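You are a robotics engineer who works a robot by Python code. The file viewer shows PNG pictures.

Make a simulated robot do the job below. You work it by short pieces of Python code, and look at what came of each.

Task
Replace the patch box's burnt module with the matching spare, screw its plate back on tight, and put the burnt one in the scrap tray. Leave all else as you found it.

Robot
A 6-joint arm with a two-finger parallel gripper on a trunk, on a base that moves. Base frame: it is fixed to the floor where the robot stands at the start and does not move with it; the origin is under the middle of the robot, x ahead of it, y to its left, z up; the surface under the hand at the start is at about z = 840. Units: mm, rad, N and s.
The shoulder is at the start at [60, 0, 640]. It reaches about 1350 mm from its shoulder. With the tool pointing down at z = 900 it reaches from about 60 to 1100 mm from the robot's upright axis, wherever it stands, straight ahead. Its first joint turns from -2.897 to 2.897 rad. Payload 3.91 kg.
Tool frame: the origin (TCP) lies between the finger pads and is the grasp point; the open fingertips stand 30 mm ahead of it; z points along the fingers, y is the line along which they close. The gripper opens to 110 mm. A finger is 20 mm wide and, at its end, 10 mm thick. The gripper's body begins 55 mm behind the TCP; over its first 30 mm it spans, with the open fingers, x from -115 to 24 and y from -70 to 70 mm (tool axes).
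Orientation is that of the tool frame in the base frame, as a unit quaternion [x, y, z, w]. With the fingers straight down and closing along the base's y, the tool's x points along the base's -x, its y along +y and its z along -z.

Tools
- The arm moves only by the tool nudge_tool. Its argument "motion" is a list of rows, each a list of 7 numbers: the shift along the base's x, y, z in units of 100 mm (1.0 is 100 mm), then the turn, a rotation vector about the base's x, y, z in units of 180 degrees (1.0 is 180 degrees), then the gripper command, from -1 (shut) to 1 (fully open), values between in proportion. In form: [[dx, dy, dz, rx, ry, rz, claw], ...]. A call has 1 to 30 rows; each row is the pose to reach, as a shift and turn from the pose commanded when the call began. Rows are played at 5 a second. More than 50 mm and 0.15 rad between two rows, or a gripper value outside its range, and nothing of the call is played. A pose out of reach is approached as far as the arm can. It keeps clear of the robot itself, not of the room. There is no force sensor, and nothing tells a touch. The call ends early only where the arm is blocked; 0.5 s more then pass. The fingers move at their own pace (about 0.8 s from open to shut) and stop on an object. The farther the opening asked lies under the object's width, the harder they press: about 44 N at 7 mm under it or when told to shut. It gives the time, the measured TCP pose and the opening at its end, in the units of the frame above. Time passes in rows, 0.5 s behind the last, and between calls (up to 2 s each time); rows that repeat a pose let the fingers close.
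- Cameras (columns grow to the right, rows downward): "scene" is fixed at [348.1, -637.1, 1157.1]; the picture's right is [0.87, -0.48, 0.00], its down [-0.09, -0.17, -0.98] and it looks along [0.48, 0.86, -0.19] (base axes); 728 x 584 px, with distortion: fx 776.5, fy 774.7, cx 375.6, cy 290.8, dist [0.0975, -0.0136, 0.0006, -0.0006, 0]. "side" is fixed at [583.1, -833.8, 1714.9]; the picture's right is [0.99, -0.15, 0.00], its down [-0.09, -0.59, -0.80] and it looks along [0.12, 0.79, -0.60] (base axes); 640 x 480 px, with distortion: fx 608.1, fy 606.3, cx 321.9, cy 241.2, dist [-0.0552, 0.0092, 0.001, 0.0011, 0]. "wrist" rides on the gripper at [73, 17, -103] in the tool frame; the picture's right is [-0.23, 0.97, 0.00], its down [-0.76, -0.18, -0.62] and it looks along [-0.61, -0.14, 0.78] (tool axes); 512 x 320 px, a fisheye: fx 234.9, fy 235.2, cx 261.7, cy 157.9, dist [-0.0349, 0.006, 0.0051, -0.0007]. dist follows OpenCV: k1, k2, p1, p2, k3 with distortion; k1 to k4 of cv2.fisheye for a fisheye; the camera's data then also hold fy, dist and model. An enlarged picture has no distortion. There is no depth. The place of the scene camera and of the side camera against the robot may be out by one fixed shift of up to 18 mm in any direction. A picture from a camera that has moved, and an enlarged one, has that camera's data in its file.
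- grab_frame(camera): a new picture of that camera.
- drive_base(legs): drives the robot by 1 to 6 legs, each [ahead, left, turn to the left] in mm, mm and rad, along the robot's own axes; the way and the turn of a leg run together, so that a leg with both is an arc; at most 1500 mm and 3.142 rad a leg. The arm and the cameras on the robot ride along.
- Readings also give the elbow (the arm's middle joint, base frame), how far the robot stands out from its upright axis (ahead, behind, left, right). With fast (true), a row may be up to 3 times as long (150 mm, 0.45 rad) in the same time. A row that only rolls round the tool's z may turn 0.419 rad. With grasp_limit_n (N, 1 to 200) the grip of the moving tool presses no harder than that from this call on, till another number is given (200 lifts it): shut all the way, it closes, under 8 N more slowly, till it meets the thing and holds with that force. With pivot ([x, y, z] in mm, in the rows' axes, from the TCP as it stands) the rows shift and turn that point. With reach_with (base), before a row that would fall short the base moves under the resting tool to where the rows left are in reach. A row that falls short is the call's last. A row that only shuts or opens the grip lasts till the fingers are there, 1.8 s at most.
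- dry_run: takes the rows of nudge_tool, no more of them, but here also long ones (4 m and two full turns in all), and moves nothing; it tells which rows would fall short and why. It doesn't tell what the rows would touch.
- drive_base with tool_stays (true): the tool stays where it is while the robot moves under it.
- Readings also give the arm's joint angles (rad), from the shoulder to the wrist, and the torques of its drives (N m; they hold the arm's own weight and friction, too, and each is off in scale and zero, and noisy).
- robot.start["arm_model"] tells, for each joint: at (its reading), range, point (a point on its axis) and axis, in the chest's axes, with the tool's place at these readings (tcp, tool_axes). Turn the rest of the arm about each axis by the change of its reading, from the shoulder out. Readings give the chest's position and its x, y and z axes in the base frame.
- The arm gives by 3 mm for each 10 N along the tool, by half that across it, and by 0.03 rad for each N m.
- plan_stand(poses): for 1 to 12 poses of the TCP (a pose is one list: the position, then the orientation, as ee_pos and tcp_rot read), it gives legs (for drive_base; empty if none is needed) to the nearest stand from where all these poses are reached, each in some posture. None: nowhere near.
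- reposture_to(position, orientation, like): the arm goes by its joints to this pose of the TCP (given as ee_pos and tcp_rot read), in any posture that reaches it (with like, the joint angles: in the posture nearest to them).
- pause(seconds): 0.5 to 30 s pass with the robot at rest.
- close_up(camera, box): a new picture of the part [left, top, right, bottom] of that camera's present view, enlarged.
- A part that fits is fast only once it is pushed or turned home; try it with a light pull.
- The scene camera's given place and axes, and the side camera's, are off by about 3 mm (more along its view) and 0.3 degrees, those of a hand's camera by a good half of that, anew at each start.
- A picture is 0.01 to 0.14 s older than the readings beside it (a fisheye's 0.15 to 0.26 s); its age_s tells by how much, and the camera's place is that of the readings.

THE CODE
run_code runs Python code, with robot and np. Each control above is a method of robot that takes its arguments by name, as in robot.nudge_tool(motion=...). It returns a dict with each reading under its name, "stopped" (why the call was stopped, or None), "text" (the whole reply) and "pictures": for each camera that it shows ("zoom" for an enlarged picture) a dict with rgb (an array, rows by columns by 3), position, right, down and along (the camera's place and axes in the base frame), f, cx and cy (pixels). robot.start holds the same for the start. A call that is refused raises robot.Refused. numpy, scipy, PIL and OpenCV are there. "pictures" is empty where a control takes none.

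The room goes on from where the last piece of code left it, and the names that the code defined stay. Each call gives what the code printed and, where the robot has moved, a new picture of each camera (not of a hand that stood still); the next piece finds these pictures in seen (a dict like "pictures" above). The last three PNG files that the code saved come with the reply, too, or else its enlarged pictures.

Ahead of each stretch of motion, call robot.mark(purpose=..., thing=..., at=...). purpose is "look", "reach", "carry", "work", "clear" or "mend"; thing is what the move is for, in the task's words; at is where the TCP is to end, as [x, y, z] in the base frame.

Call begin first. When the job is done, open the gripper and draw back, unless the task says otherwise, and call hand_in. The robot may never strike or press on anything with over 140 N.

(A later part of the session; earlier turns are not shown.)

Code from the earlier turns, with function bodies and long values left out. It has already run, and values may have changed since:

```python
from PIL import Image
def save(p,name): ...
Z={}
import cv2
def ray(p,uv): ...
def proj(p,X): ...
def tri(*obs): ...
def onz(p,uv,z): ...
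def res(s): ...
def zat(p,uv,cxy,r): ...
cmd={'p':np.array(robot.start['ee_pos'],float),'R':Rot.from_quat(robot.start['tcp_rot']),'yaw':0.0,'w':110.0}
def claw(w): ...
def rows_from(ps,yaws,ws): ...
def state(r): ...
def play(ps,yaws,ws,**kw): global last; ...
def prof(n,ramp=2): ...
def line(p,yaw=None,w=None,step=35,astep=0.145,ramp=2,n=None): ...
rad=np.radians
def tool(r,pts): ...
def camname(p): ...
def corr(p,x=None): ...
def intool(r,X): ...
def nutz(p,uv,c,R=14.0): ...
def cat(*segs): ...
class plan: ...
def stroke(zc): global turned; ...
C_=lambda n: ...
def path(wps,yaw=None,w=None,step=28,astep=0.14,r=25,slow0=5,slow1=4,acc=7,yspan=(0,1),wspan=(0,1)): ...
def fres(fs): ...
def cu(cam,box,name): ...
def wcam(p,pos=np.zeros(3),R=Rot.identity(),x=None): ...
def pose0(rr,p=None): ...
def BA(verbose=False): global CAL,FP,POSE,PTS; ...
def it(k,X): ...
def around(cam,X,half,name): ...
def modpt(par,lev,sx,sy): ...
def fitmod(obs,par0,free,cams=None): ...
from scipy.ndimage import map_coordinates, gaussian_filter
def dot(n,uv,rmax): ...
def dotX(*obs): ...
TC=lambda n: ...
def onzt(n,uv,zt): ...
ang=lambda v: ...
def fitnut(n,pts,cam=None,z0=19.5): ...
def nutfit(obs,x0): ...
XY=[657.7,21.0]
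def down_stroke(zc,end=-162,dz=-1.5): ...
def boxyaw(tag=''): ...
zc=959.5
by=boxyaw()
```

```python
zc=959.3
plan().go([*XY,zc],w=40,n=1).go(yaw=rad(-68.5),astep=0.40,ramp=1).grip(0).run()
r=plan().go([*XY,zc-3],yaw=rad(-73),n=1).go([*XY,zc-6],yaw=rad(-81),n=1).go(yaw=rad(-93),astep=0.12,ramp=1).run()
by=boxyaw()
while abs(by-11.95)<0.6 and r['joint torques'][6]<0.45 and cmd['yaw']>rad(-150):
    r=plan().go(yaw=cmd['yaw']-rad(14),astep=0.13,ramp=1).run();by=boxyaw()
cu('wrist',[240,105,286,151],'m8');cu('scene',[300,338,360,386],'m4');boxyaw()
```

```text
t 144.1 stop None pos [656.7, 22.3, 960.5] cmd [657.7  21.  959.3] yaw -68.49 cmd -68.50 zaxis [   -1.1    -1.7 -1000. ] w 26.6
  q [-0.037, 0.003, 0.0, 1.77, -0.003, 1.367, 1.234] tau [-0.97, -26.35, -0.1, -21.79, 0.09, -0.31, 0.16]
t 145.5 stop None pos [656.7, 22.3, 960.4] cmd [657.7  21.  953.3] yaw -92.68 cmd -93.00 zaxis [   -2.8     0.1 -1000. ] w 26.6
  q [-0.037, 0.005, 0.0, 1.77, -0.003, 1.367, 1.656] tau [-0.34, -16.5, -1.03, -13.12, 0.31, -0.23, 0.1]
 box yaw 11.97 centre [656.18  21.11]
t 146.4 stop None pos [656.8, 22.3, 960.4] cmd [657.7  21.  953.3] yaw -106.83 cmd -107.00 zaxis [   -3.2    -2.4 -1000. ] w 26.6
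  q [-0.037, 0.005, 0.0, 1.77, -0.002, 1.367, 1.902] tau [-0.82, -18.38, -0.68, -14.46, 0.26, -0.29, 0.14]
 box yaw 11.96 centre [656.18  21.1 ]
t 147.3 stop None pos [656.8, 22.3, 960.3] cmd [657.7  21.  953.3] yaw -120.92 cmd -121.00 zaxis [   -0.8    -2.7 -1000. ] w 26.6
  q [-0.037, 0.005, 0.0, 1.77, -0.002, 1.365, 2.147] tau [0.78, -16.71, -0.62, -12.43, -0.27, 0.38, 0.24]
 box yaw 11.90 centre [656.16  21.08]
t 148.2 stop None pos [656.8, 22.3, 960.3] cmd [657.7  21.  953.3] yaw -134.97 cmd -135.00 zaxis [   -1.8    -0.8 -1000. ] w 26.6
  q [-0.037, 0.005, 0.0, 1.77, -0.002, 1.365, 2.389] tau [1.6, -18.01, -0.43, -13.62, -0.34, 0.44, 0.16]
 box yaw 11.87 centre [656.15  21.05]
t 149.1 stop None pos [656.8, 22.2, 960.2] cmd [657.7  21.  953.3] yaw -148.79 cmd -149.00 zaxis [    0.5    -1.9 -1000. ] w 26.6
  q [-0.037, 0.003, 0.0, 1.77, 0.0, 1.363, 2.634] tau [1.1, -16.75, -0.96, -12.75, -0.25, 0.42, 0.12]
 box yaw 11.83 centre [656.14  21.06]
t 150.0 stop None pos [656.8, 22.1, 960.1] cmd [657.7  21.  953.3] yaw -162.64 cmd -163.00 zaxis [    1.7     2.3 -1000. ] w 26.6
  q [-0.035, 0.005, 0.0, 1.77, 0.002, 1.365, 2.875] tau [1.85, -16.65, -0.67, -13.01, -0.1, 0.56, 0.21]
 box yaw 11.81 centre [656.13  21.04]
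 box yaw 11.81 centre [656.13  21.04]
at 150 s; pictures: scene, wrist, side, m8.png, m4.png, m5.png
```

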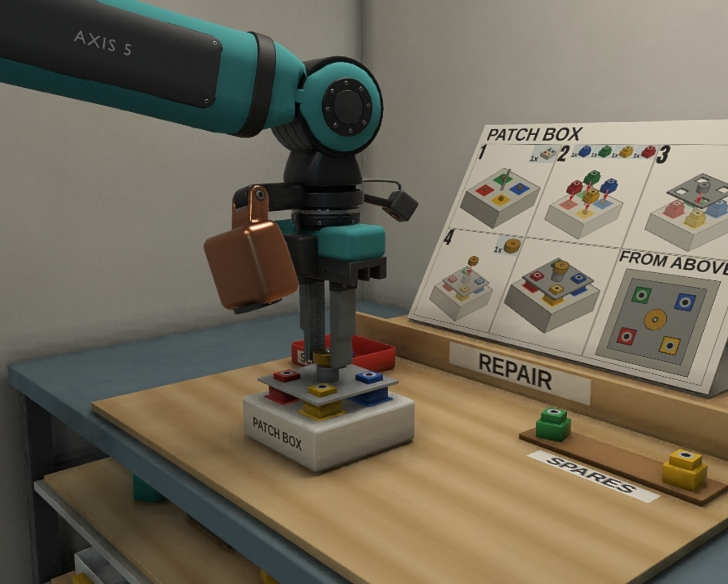

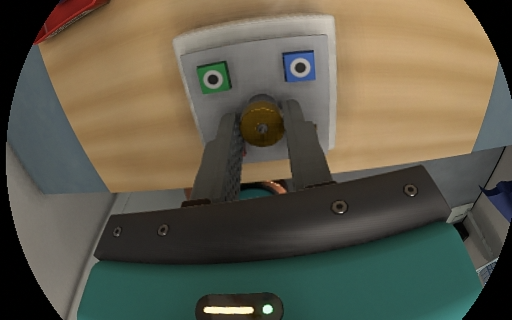

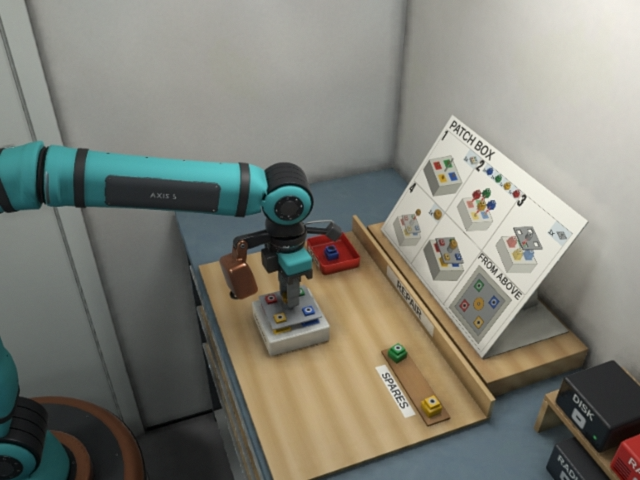

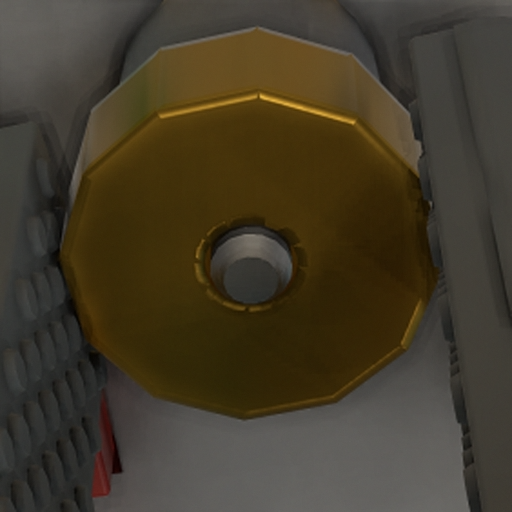

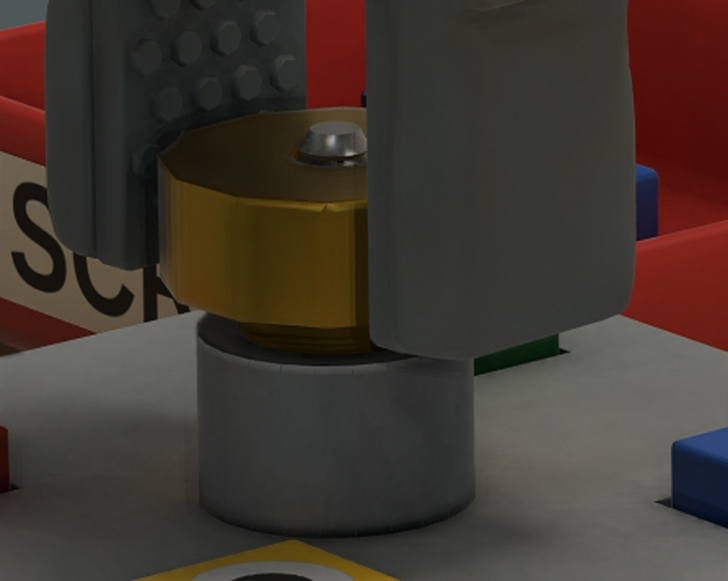

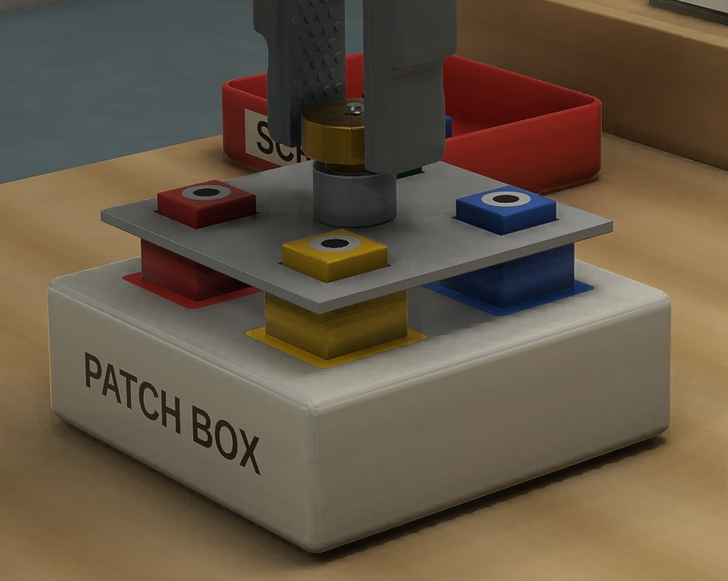

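```python
import PIL.ImageDraw
A=Z['n1']['rgb'];B=Z['m4']['rgb']
def profile(img,u0,u1): return img[:,u0:u1].astype(float).mean(1)
def edges(pr,lo,hi,ch=None):
    g=np.abs(np.gradient(gaussian_filter(pr,(1.0,0)),axis=0)).sum(1);out=[]
    for i in range(lo,hi):
        if g[i]>g[i-1] and g[i]>=g[i+1] and g[i]>3.5:
            out.append((round(i+0.5*(g[i-1]-g[i+1])/(g[i-1]-2*g[i]+g[i+1]),1),int(g[i])))
    return [(float(a),b) for a,b in out]
print('start',edges(profile(A,340,356),95,560))
print('now  ',edges(profile(B,327,343),95,560))
im=np.concatenate([A[80:560,218:400],B[80:560,205:387]],1)
Image.fromarray(im).resize((728,960),Image.BICUBIC).save('cmp.png')
d=robot.dry_run(motion=[[0,0,0,0,0,0,-1]]);print(d.keys())
```

```text
start [(105.1, 42), (108.3, 16), (119.6, 18), (133.2, 42), (144.4, 6), (150.5, 27), (155.0, 133), (159.3, 44), (164.8, 18), (168.3, 5), (197.2, 66), (200.9, 27), (207.1, 35), (320.4, 3), (323.4, 30), (333.2, 5), (336.7, 9), (340.1, 9), (346.5, 3), (351.0, 8), (357.2, 7), (362.2, 76), (366.5, 13), (369.9, 16), (526.4, 12), (534.5, 34), (539.5, 12), (551.3, 29)]
now   [(106.6, 34), (110.0, 15), (120.9, 15), (136.1, 15), (145.7, 17), (155.7, 31), (162.4, 12), (167.7, 5), (170.7, 4), (202.8, 32), (210.5, 20), (327.1, 26), (336.3, 4), (339.8, 7), (343.2, 7), (349.4, 4), (353.6, 7), (358.4, 6), (365.6, 49), (373.1, 10), (529.4, 9), (537.8, 19), (542.6, 4), (554.9, 16)]
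dict_keys(['stopped', 'text', 'every row is in reach', 'pictures'])
at 150 s; pictures: scene, wrist, side, cmp.png
```

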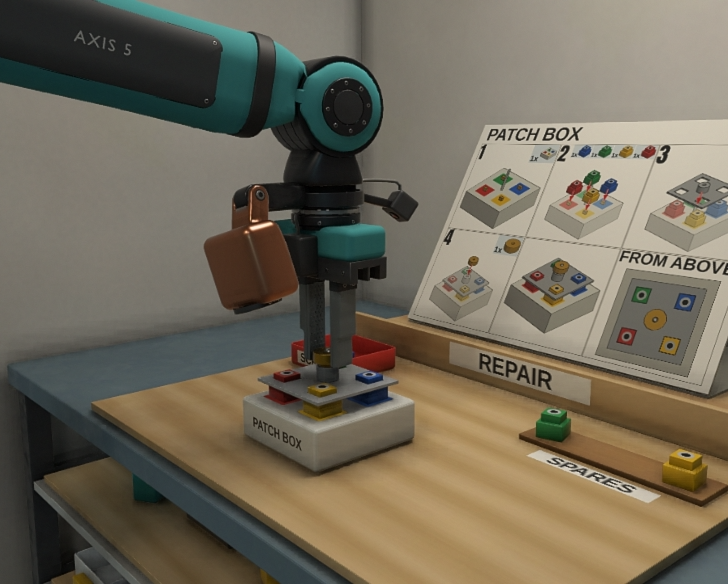

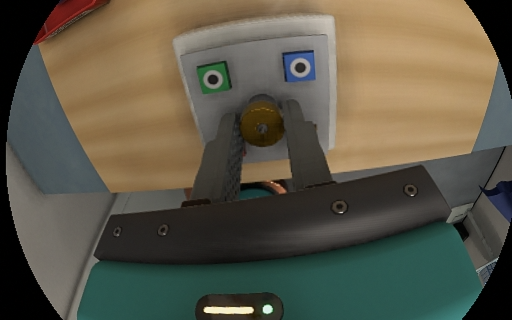

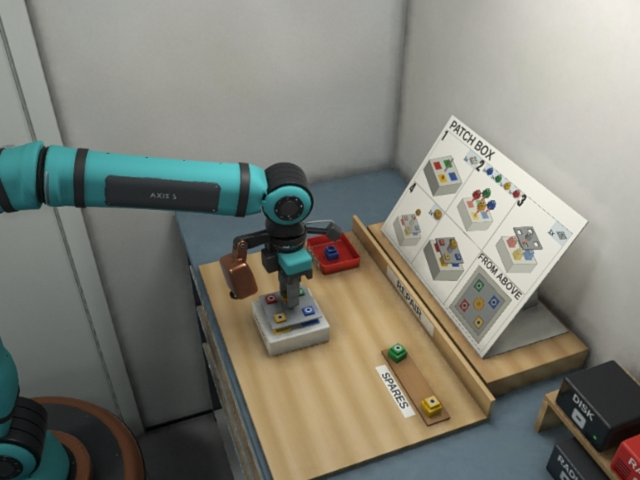

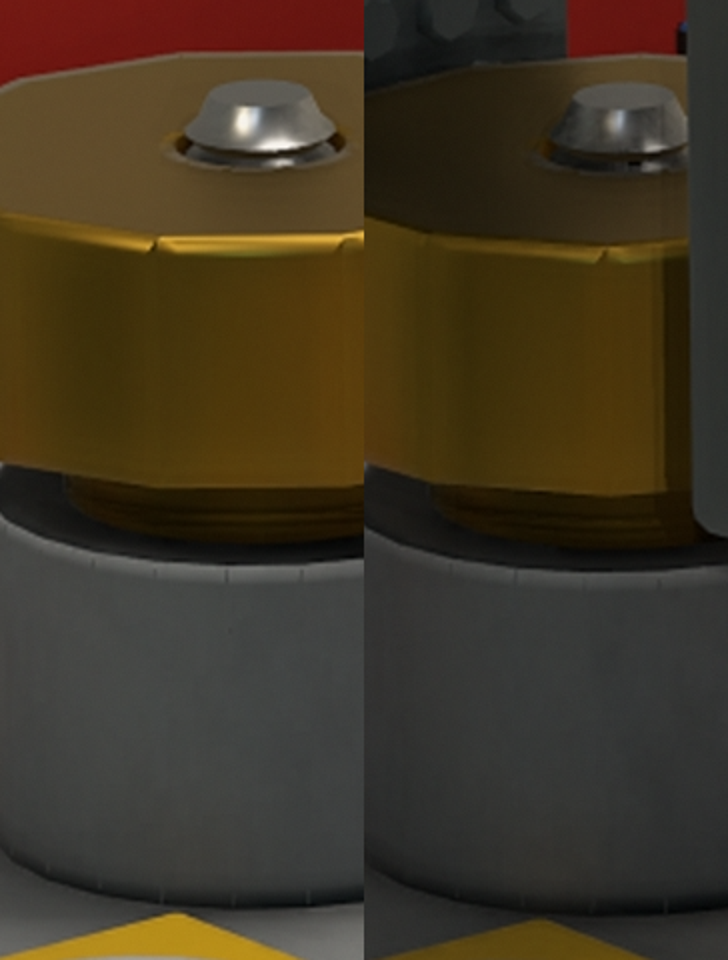

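```python
zc=959.2
plan().go([*XY,zc],w=40,n=1).go(yaw=rad(-103),astep=0.40,ramp=1).grip(0).run()
cu('scene',[300,338,360,386],'m4b');by0=boxyaw('regrip')
r=plan().go([*XY,zc-3],yaw=rad(-106),n=1).go([*XY,zc-6],yaw=rad(-112),n=1).go(yaw=rad(-118),n=1).run()
by=boxyaw()
while abs(by-by0)<0.5 and r['joint torques'][6]<0.35 and cmd['yaw']>rad(-155):
    r=plan().go(yaw=cmd['yaw']-rad(15),astep=0.14,ramp=1).run();by=boxyaw()
cu('wrist',[240,105,286,151],'m8');cu('scene',[300,338,360,386],'m4');boxyaw()
print('now  ',edges(profile(Z['m4']['rgb'],327,343),95,560))
```

```text
t 151.8 stop None pos [656.7, 21.6, 960.6] cmd [657.7  21.  959.2] yaw -102.98 cmd -103.00 zaxis [   -1.6    -1.2 -1000. ] w 26.4
  q [-0.037, 0.002, 0.0, 1.77, -0.002, 1.368, 1.834] tau [-1.57, -23.51, -0.48, -20.11, 0.13, -0.37, 0.28]
regrip box yaw 11.78 centre [655.36  21.18]
t 153.0 stop None pos [656.6, 21.6, 960.5] cmd [657.7  21.  953.2] yaw -117.58 cmd -118.00 zaxis [   -0.7    -2.7 -1000. ] w 26.4
  q [-0.037, 0.003, 0.0, 1.77, -0.002, 1.367, 2.089] tau [-0.68, -15.89, -0.76, -12.99, 0.33, -0.15, 0.22]
 box yaw 11.78 centre [655.34  21.15]
t 153.9 stop None pos [656.5, 21.7, 960.5] cmd [657.7  21.  953.2] yaw -132.61 cmd -133.00 zaxis [   -1.8    -0.8 -1000. ] w 26.4
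  q [-0.037, 0.003, 0.0, 1.77, -0.002, 1.367, 2.351] tau [0.0, -15.73, -0.28, -13.16, 0.24, -0.3, 0.12]
 box yaw 11.77 centre [655.31  21.1 ]
t 155.0 stop None pos [656.5, 21.7, 960.5] cmd [657.7  21.  953.2] yaw -147.59 cmd -148.00 zaxis [   -1.9    -0.6 -1000. ] w 26.4
  q [-0.037, 0.005, 0.0, 1.77, -0.002, 1.368, 2.613] tau [0.49, -14.44, -0.42, -13.69, -0.05, -0.89, 0.23]
 box yaw 11.74 centre [655.29  21.07]
t 156.0 stop None pos [656.5, 21.8, 960.4] cmd [657.7  21.  953.2] yaw -162.75 cmd -163.00 zaxis [   -5.9    -0.9 -1000. ] w 26.4
  q [-0.037, 0.005, 0.0, 1.768, -0.002, 1.368, 2.876] tau [0.52, -14.16, -0.7, -14.24, 0.0, -1.02, 0.27]
 box yaw 11.75 centre [655.27  21.02]
 box yaw 11.76 centre [655.27  21.02]
now   [(108.4, 36), (111.9, 15), (121.7, 15), (133.9, 28), (151.8, 23), (156.0, 80), (162.0, 56), (167.2, 59), (204.2, 18), (212.0, 22), (329.0, 20), (337.9, 4), (341.5, 5), (344.9, 7), (351.4, 3), (355.0, 7), (359.5, 5), (361.1, 5), (367.0, 55), (371.1, 7), (374.8, 9), (530.3, 10), (539.4, 18), (545.0, 6)]
at 156 s; pictures: scene, wrist, side, m8.png, m4.png, m5.png
```

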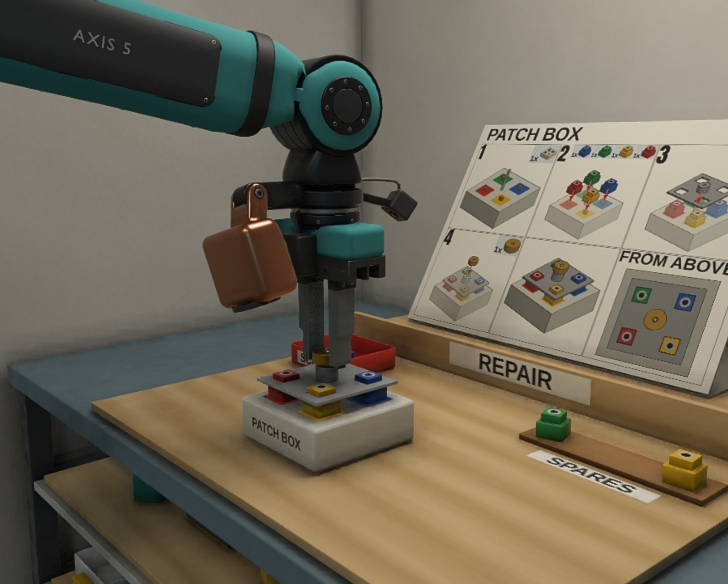

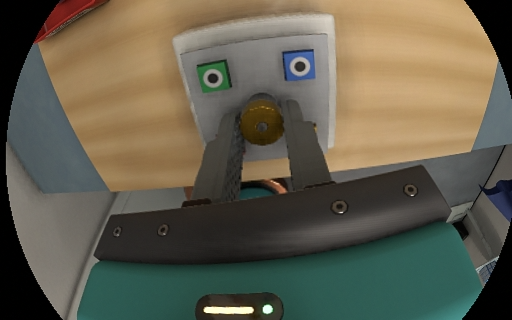

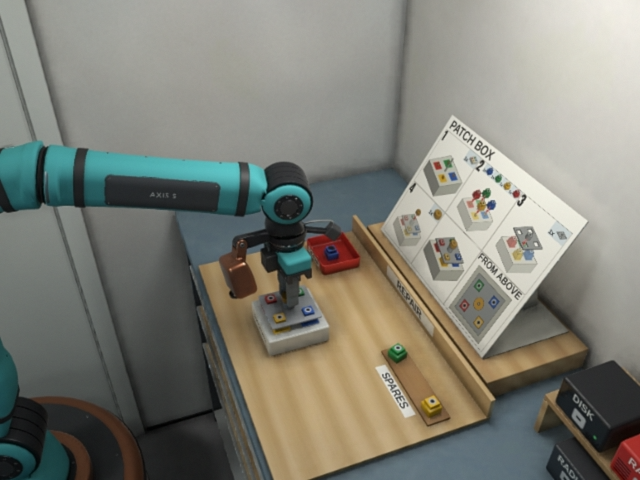

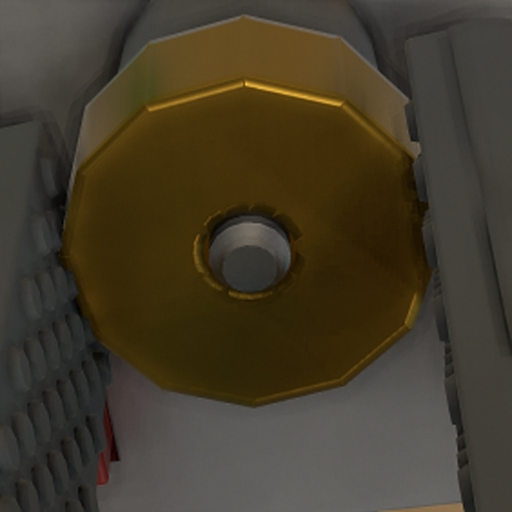

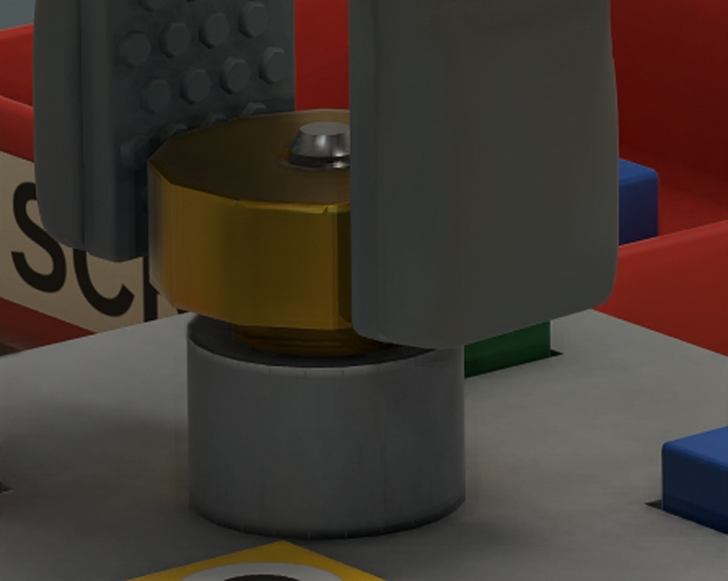

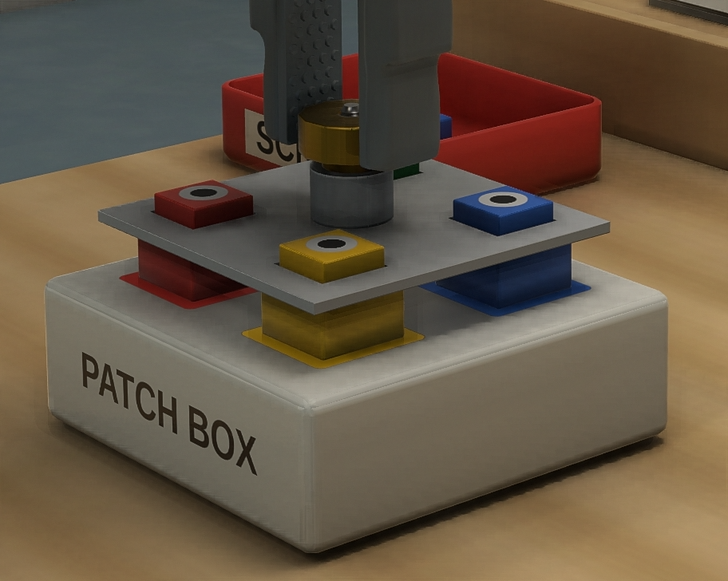

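```python
def rect(n,c,half=16,z0=905,z1=947,res=0.04):
    """picture resampled on the upright plane through c that faces the camera"""
    p=C_(n);v=np.r_[c-p['position'][:2],0];v/=np.linalg.norm(v);ri=np.array([v[1],-v[0],0])
    xs=np.arange(-half,half,res);zs=np.arange(z1,z0,-res)
    G=np.r_[c,0]+xs[None,:,None]*ri+zs[:,None,None]*np.array([0,0,1.])
    uv=proj(p,G.reshape(-1,3)).reshape(len(zs),len(xs),2).astype(np.float32)
    return cv2.remap(p['rgb'],uv[...,0],uv[...,1],cv2.INTER_CUBIC),xs,zs
def report(n,ucen):
    c=onz(C_(n),ucen,942.77)[:2]
    im,xs,zs=rect(n,c);pr=im[:,(np.abs(xs)<0.8)].astype(float).mean(1)
    g=np.abs(np.gradient(gaussian_filter(pr,(2.5,0)),axis=0)).sum(1)
    e=[(round(float(zs[i]),2),int(g[i]*2)) for i in range(1,len(g)-1) if g[i]>g[i-1] and g[i]>=g[i+1] and g[i]>2]
    print(n,c,'tip',[x for x in e if 942<x[0]<944],'hub top',[x for x in e if 922.5<x[0]<925.5],'hub foot',[x for x in e if 908.5<x[0]<911])
report('n1',(348,126.3));report('k1',(353,243));report('k4',(346,169));report('a4',(334,127));report('m4b',(324,128));report('m4',(324,128))
print('now  ',edges(profile(Z['m4']['rgb'],316,332),95,560))
print('regrip',edges(profile(Z['m4b']['rgb'],316,332),95,560))
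save(Z['m4b'],'m4b.png')
```

```text
n1 [657.56  21.24] tip [(943.32, 18), (942.2, 35)] hub top [(925.24, 9), (924.72, 4), (924.36, 7), (923.84, 7), (923.44, 67), (922.8, 15)] hub foot [(909.84, 12), (909.16, 36), (908.72, 11)]
k1 [657.4   21.31] tip [(943.4, 15), (942.28, 30)] hub top [(924.44, 5), (923.52, 44), (923.16, 6), (922.84, 5)] hub foot [(910.92, 4), (910.68, 4), (909.88, 6), (909.24, 11)]
k4 [656.9   22.37] tip [(943.28, 34)] hub top [(924.52, 5), (924.04, 4), (923.36, 12), (922.72, 14)] hub foot [(909.68, 8), (909.48, 10), (909.12, 43), (908.6, 4)]
a4 [656.51  21.59] tip [(943.48, 39), (942.16, 13)] hub top [(923.76, 32), (923.12, 12)] hub foot [(910.24, 11), (909.88, 11), (909.56, 59), (908.6, 4)]
m4b [655.7   21.72] tip [(943.32, 18), (942.2, 32)] hub top [(925.4, 7), (925.12, 8), (924.24, 8), (923.8, 8), (923.28, 83), (922.96, 13), (922.64, 15)] hub foot [(909.68, 12), (909.04, 43)]
m4 [655.7   21.72] tip [(943.32, 16)] hub top [(925.28, 6), (925.0, 7), (924.16, 6), (923.64, 6), (923.16, 54), (922.84, 6), (922.52, 9)] hub foot [(909.68, 10), (908.88, 16)]
now   [(108.1, 37), (111.3, 14), (121.4, 17), (137.0, 17), (145.1, 17), (156.1, 30), (162.4, 11), (167.3, 4), (172.7, 3), (204.7, 29), (212.4, 19), (329.2, 24), (338.1, 4), (341.6, 7), (345.0, 7), (351.4, 4), (355.1, 7), (361.7, 6), (367.2, 60), (371.1, 7), (375.1, 10), (530.3, 11), (539.9, 14), (543.9, 7), (556.3, 17)]
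regrip [(106.6, 32), (110.0, 13), (121.4, 19), (135.1, 45), (148.3, 27), (156.4, 41), (161.9, 28), (166.0, 12), (171.2, 4), (202.4, 39), (210.4, 23), (327.8, 25), (336.7, 4), (340.2, 8), (343.6, 8), (350.1, 4), (354.1, 8), (359.1, 9), (365.7, 87), (370.3, 13), (373.6, 16), (530.1, 13), (538.1, 48), (543.4, 3), (545.9, 4), (555.3, 24)]
at 156 s; pictures: m4b.png
```

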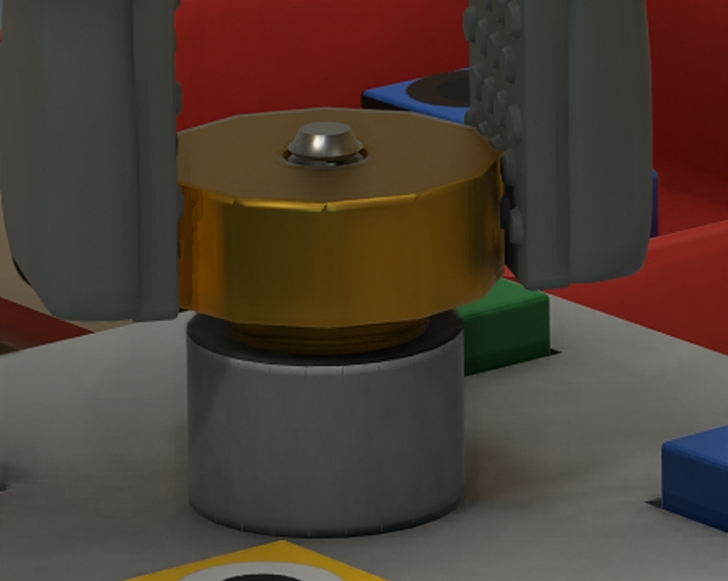

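```python
robot.mark(purpose='clear',thing='thumb nut of the plate',at=[600,10,1070])
plan().go([*XY,959.5],w=44,n=1).run()
a=path([[*XY,1030],[600,10,1070]],w=110,r=[35],wspan=(0.25,1.0))
r=play(*a)
cu('scene',[230,320,430,480],'f1');cu('side',[235,220,465,430],'f2');cu('scene',[300,338,360,386],'f3');boxyaw('end')
report('f3',(324,128))
for k,n,uv in [('green spare','z4',(151,146)),('yellow spare','z4',(587,287))]:
    cu('scene',[510,385,728,525],'z4b');print(k,dot('z4',uv,20),dot('z4b',uv,20))
save(Z['f1'],'f1.png');save(Z['f2'],'f2.png');save(Z['f3'],'f3.png')
```

```text
t 156.8 stop None pos [656.8, 22.0, 961.6] cmd [657.7  21.  959.5] yaw -163.20 cmd -163.00 zaxis [   -4.     -0.6 -1000. ] w 44.3
  q [-0.037, 0.003, 0.0, 1.768, -0.002, 1.37, 2.885] tau [0.23, -24.88, -0.5, -20.51, -0.01, 0.15, 0.13]
t 159.2 stop None pos [599.0, 10.0, 1070.2] cmd [ 600.   10. 1070.] yaw -163.20 cmd -163.00 zaxis [   -4.     -0.6 -1000. ] w 108.0
  q [-0.021, -0.098, 0.0, 1.676, -0.002, 1.566, 2.869] tau [0.95, -19.52, -0.25, -20.62, -0.12, 0.1, 0.01]
end box yaw 11.82 centre [655.27  20.98]
f3 [655.7   21.72] tip [(943.32, 19), (942.2, 31)] hub top [(925.28, 6), (925.0, 6), (924.16, 7), (923.6, 7), (923.16, 64), (922.52, 15)] hub foot [(909.6, 12), (908.92, 43)]
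green spare [150.92 146.31] [150.86 146.34]
yellow spare [587.24 287.04] [587.16 287.07]
at 159 s; pictures: scene, wrist, side, f1.png, f2.png, f3.png
```

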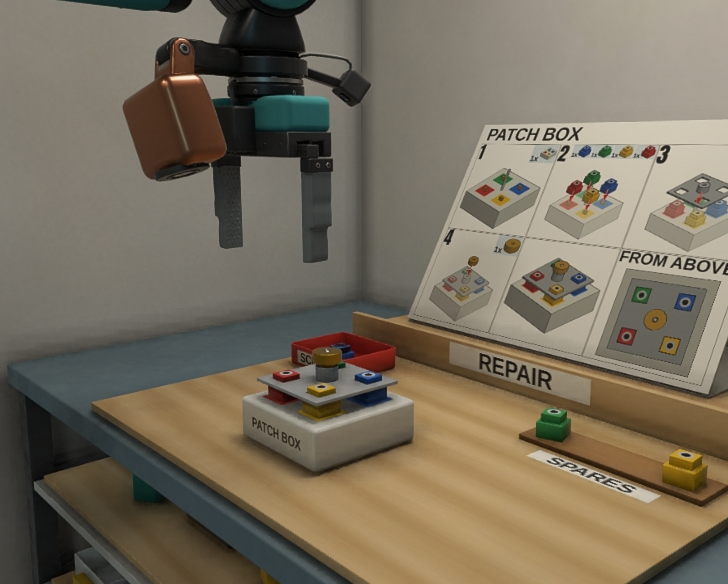

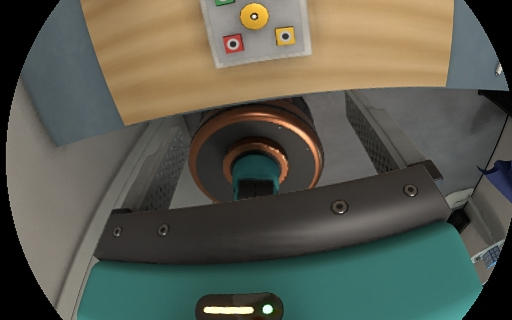

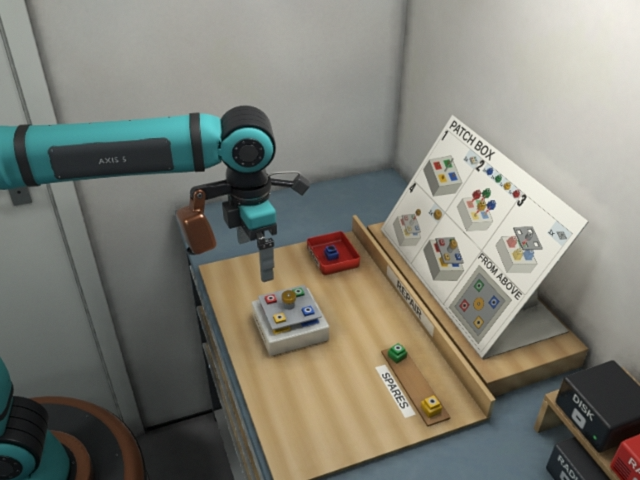

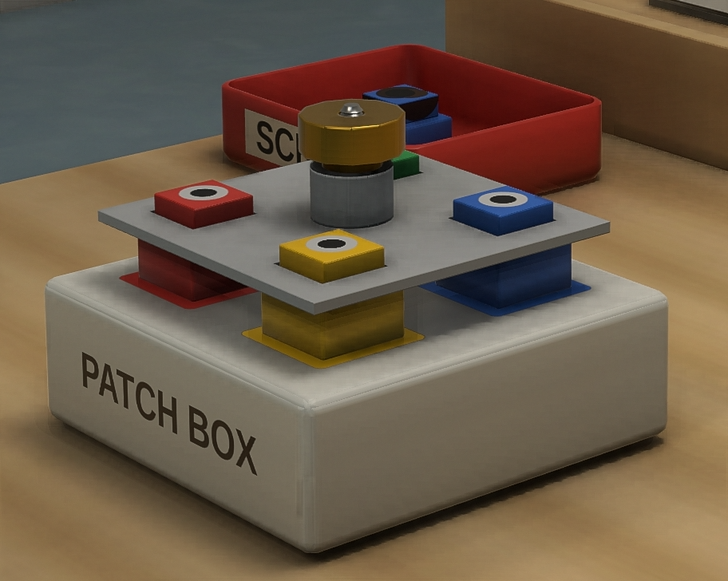

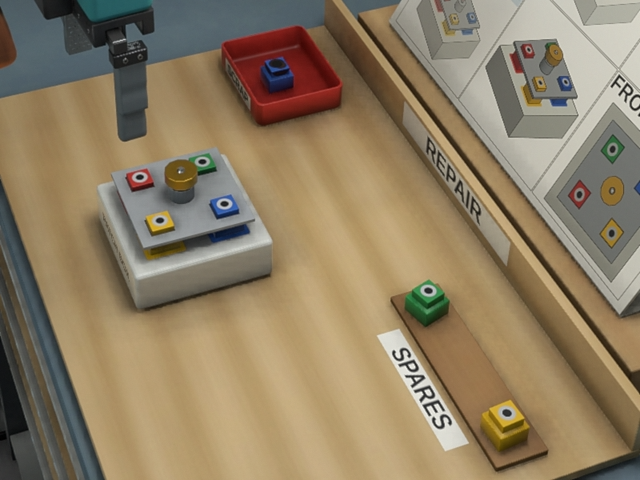

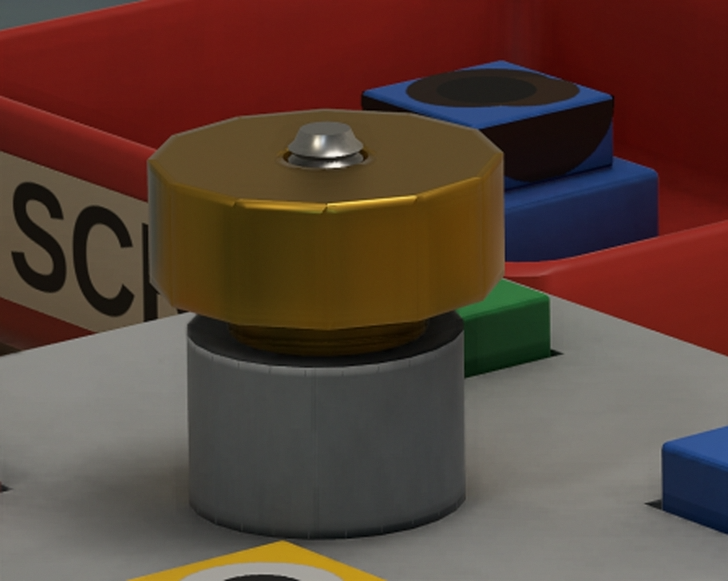

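Request:
hand_in()

```text
Handed in.
```

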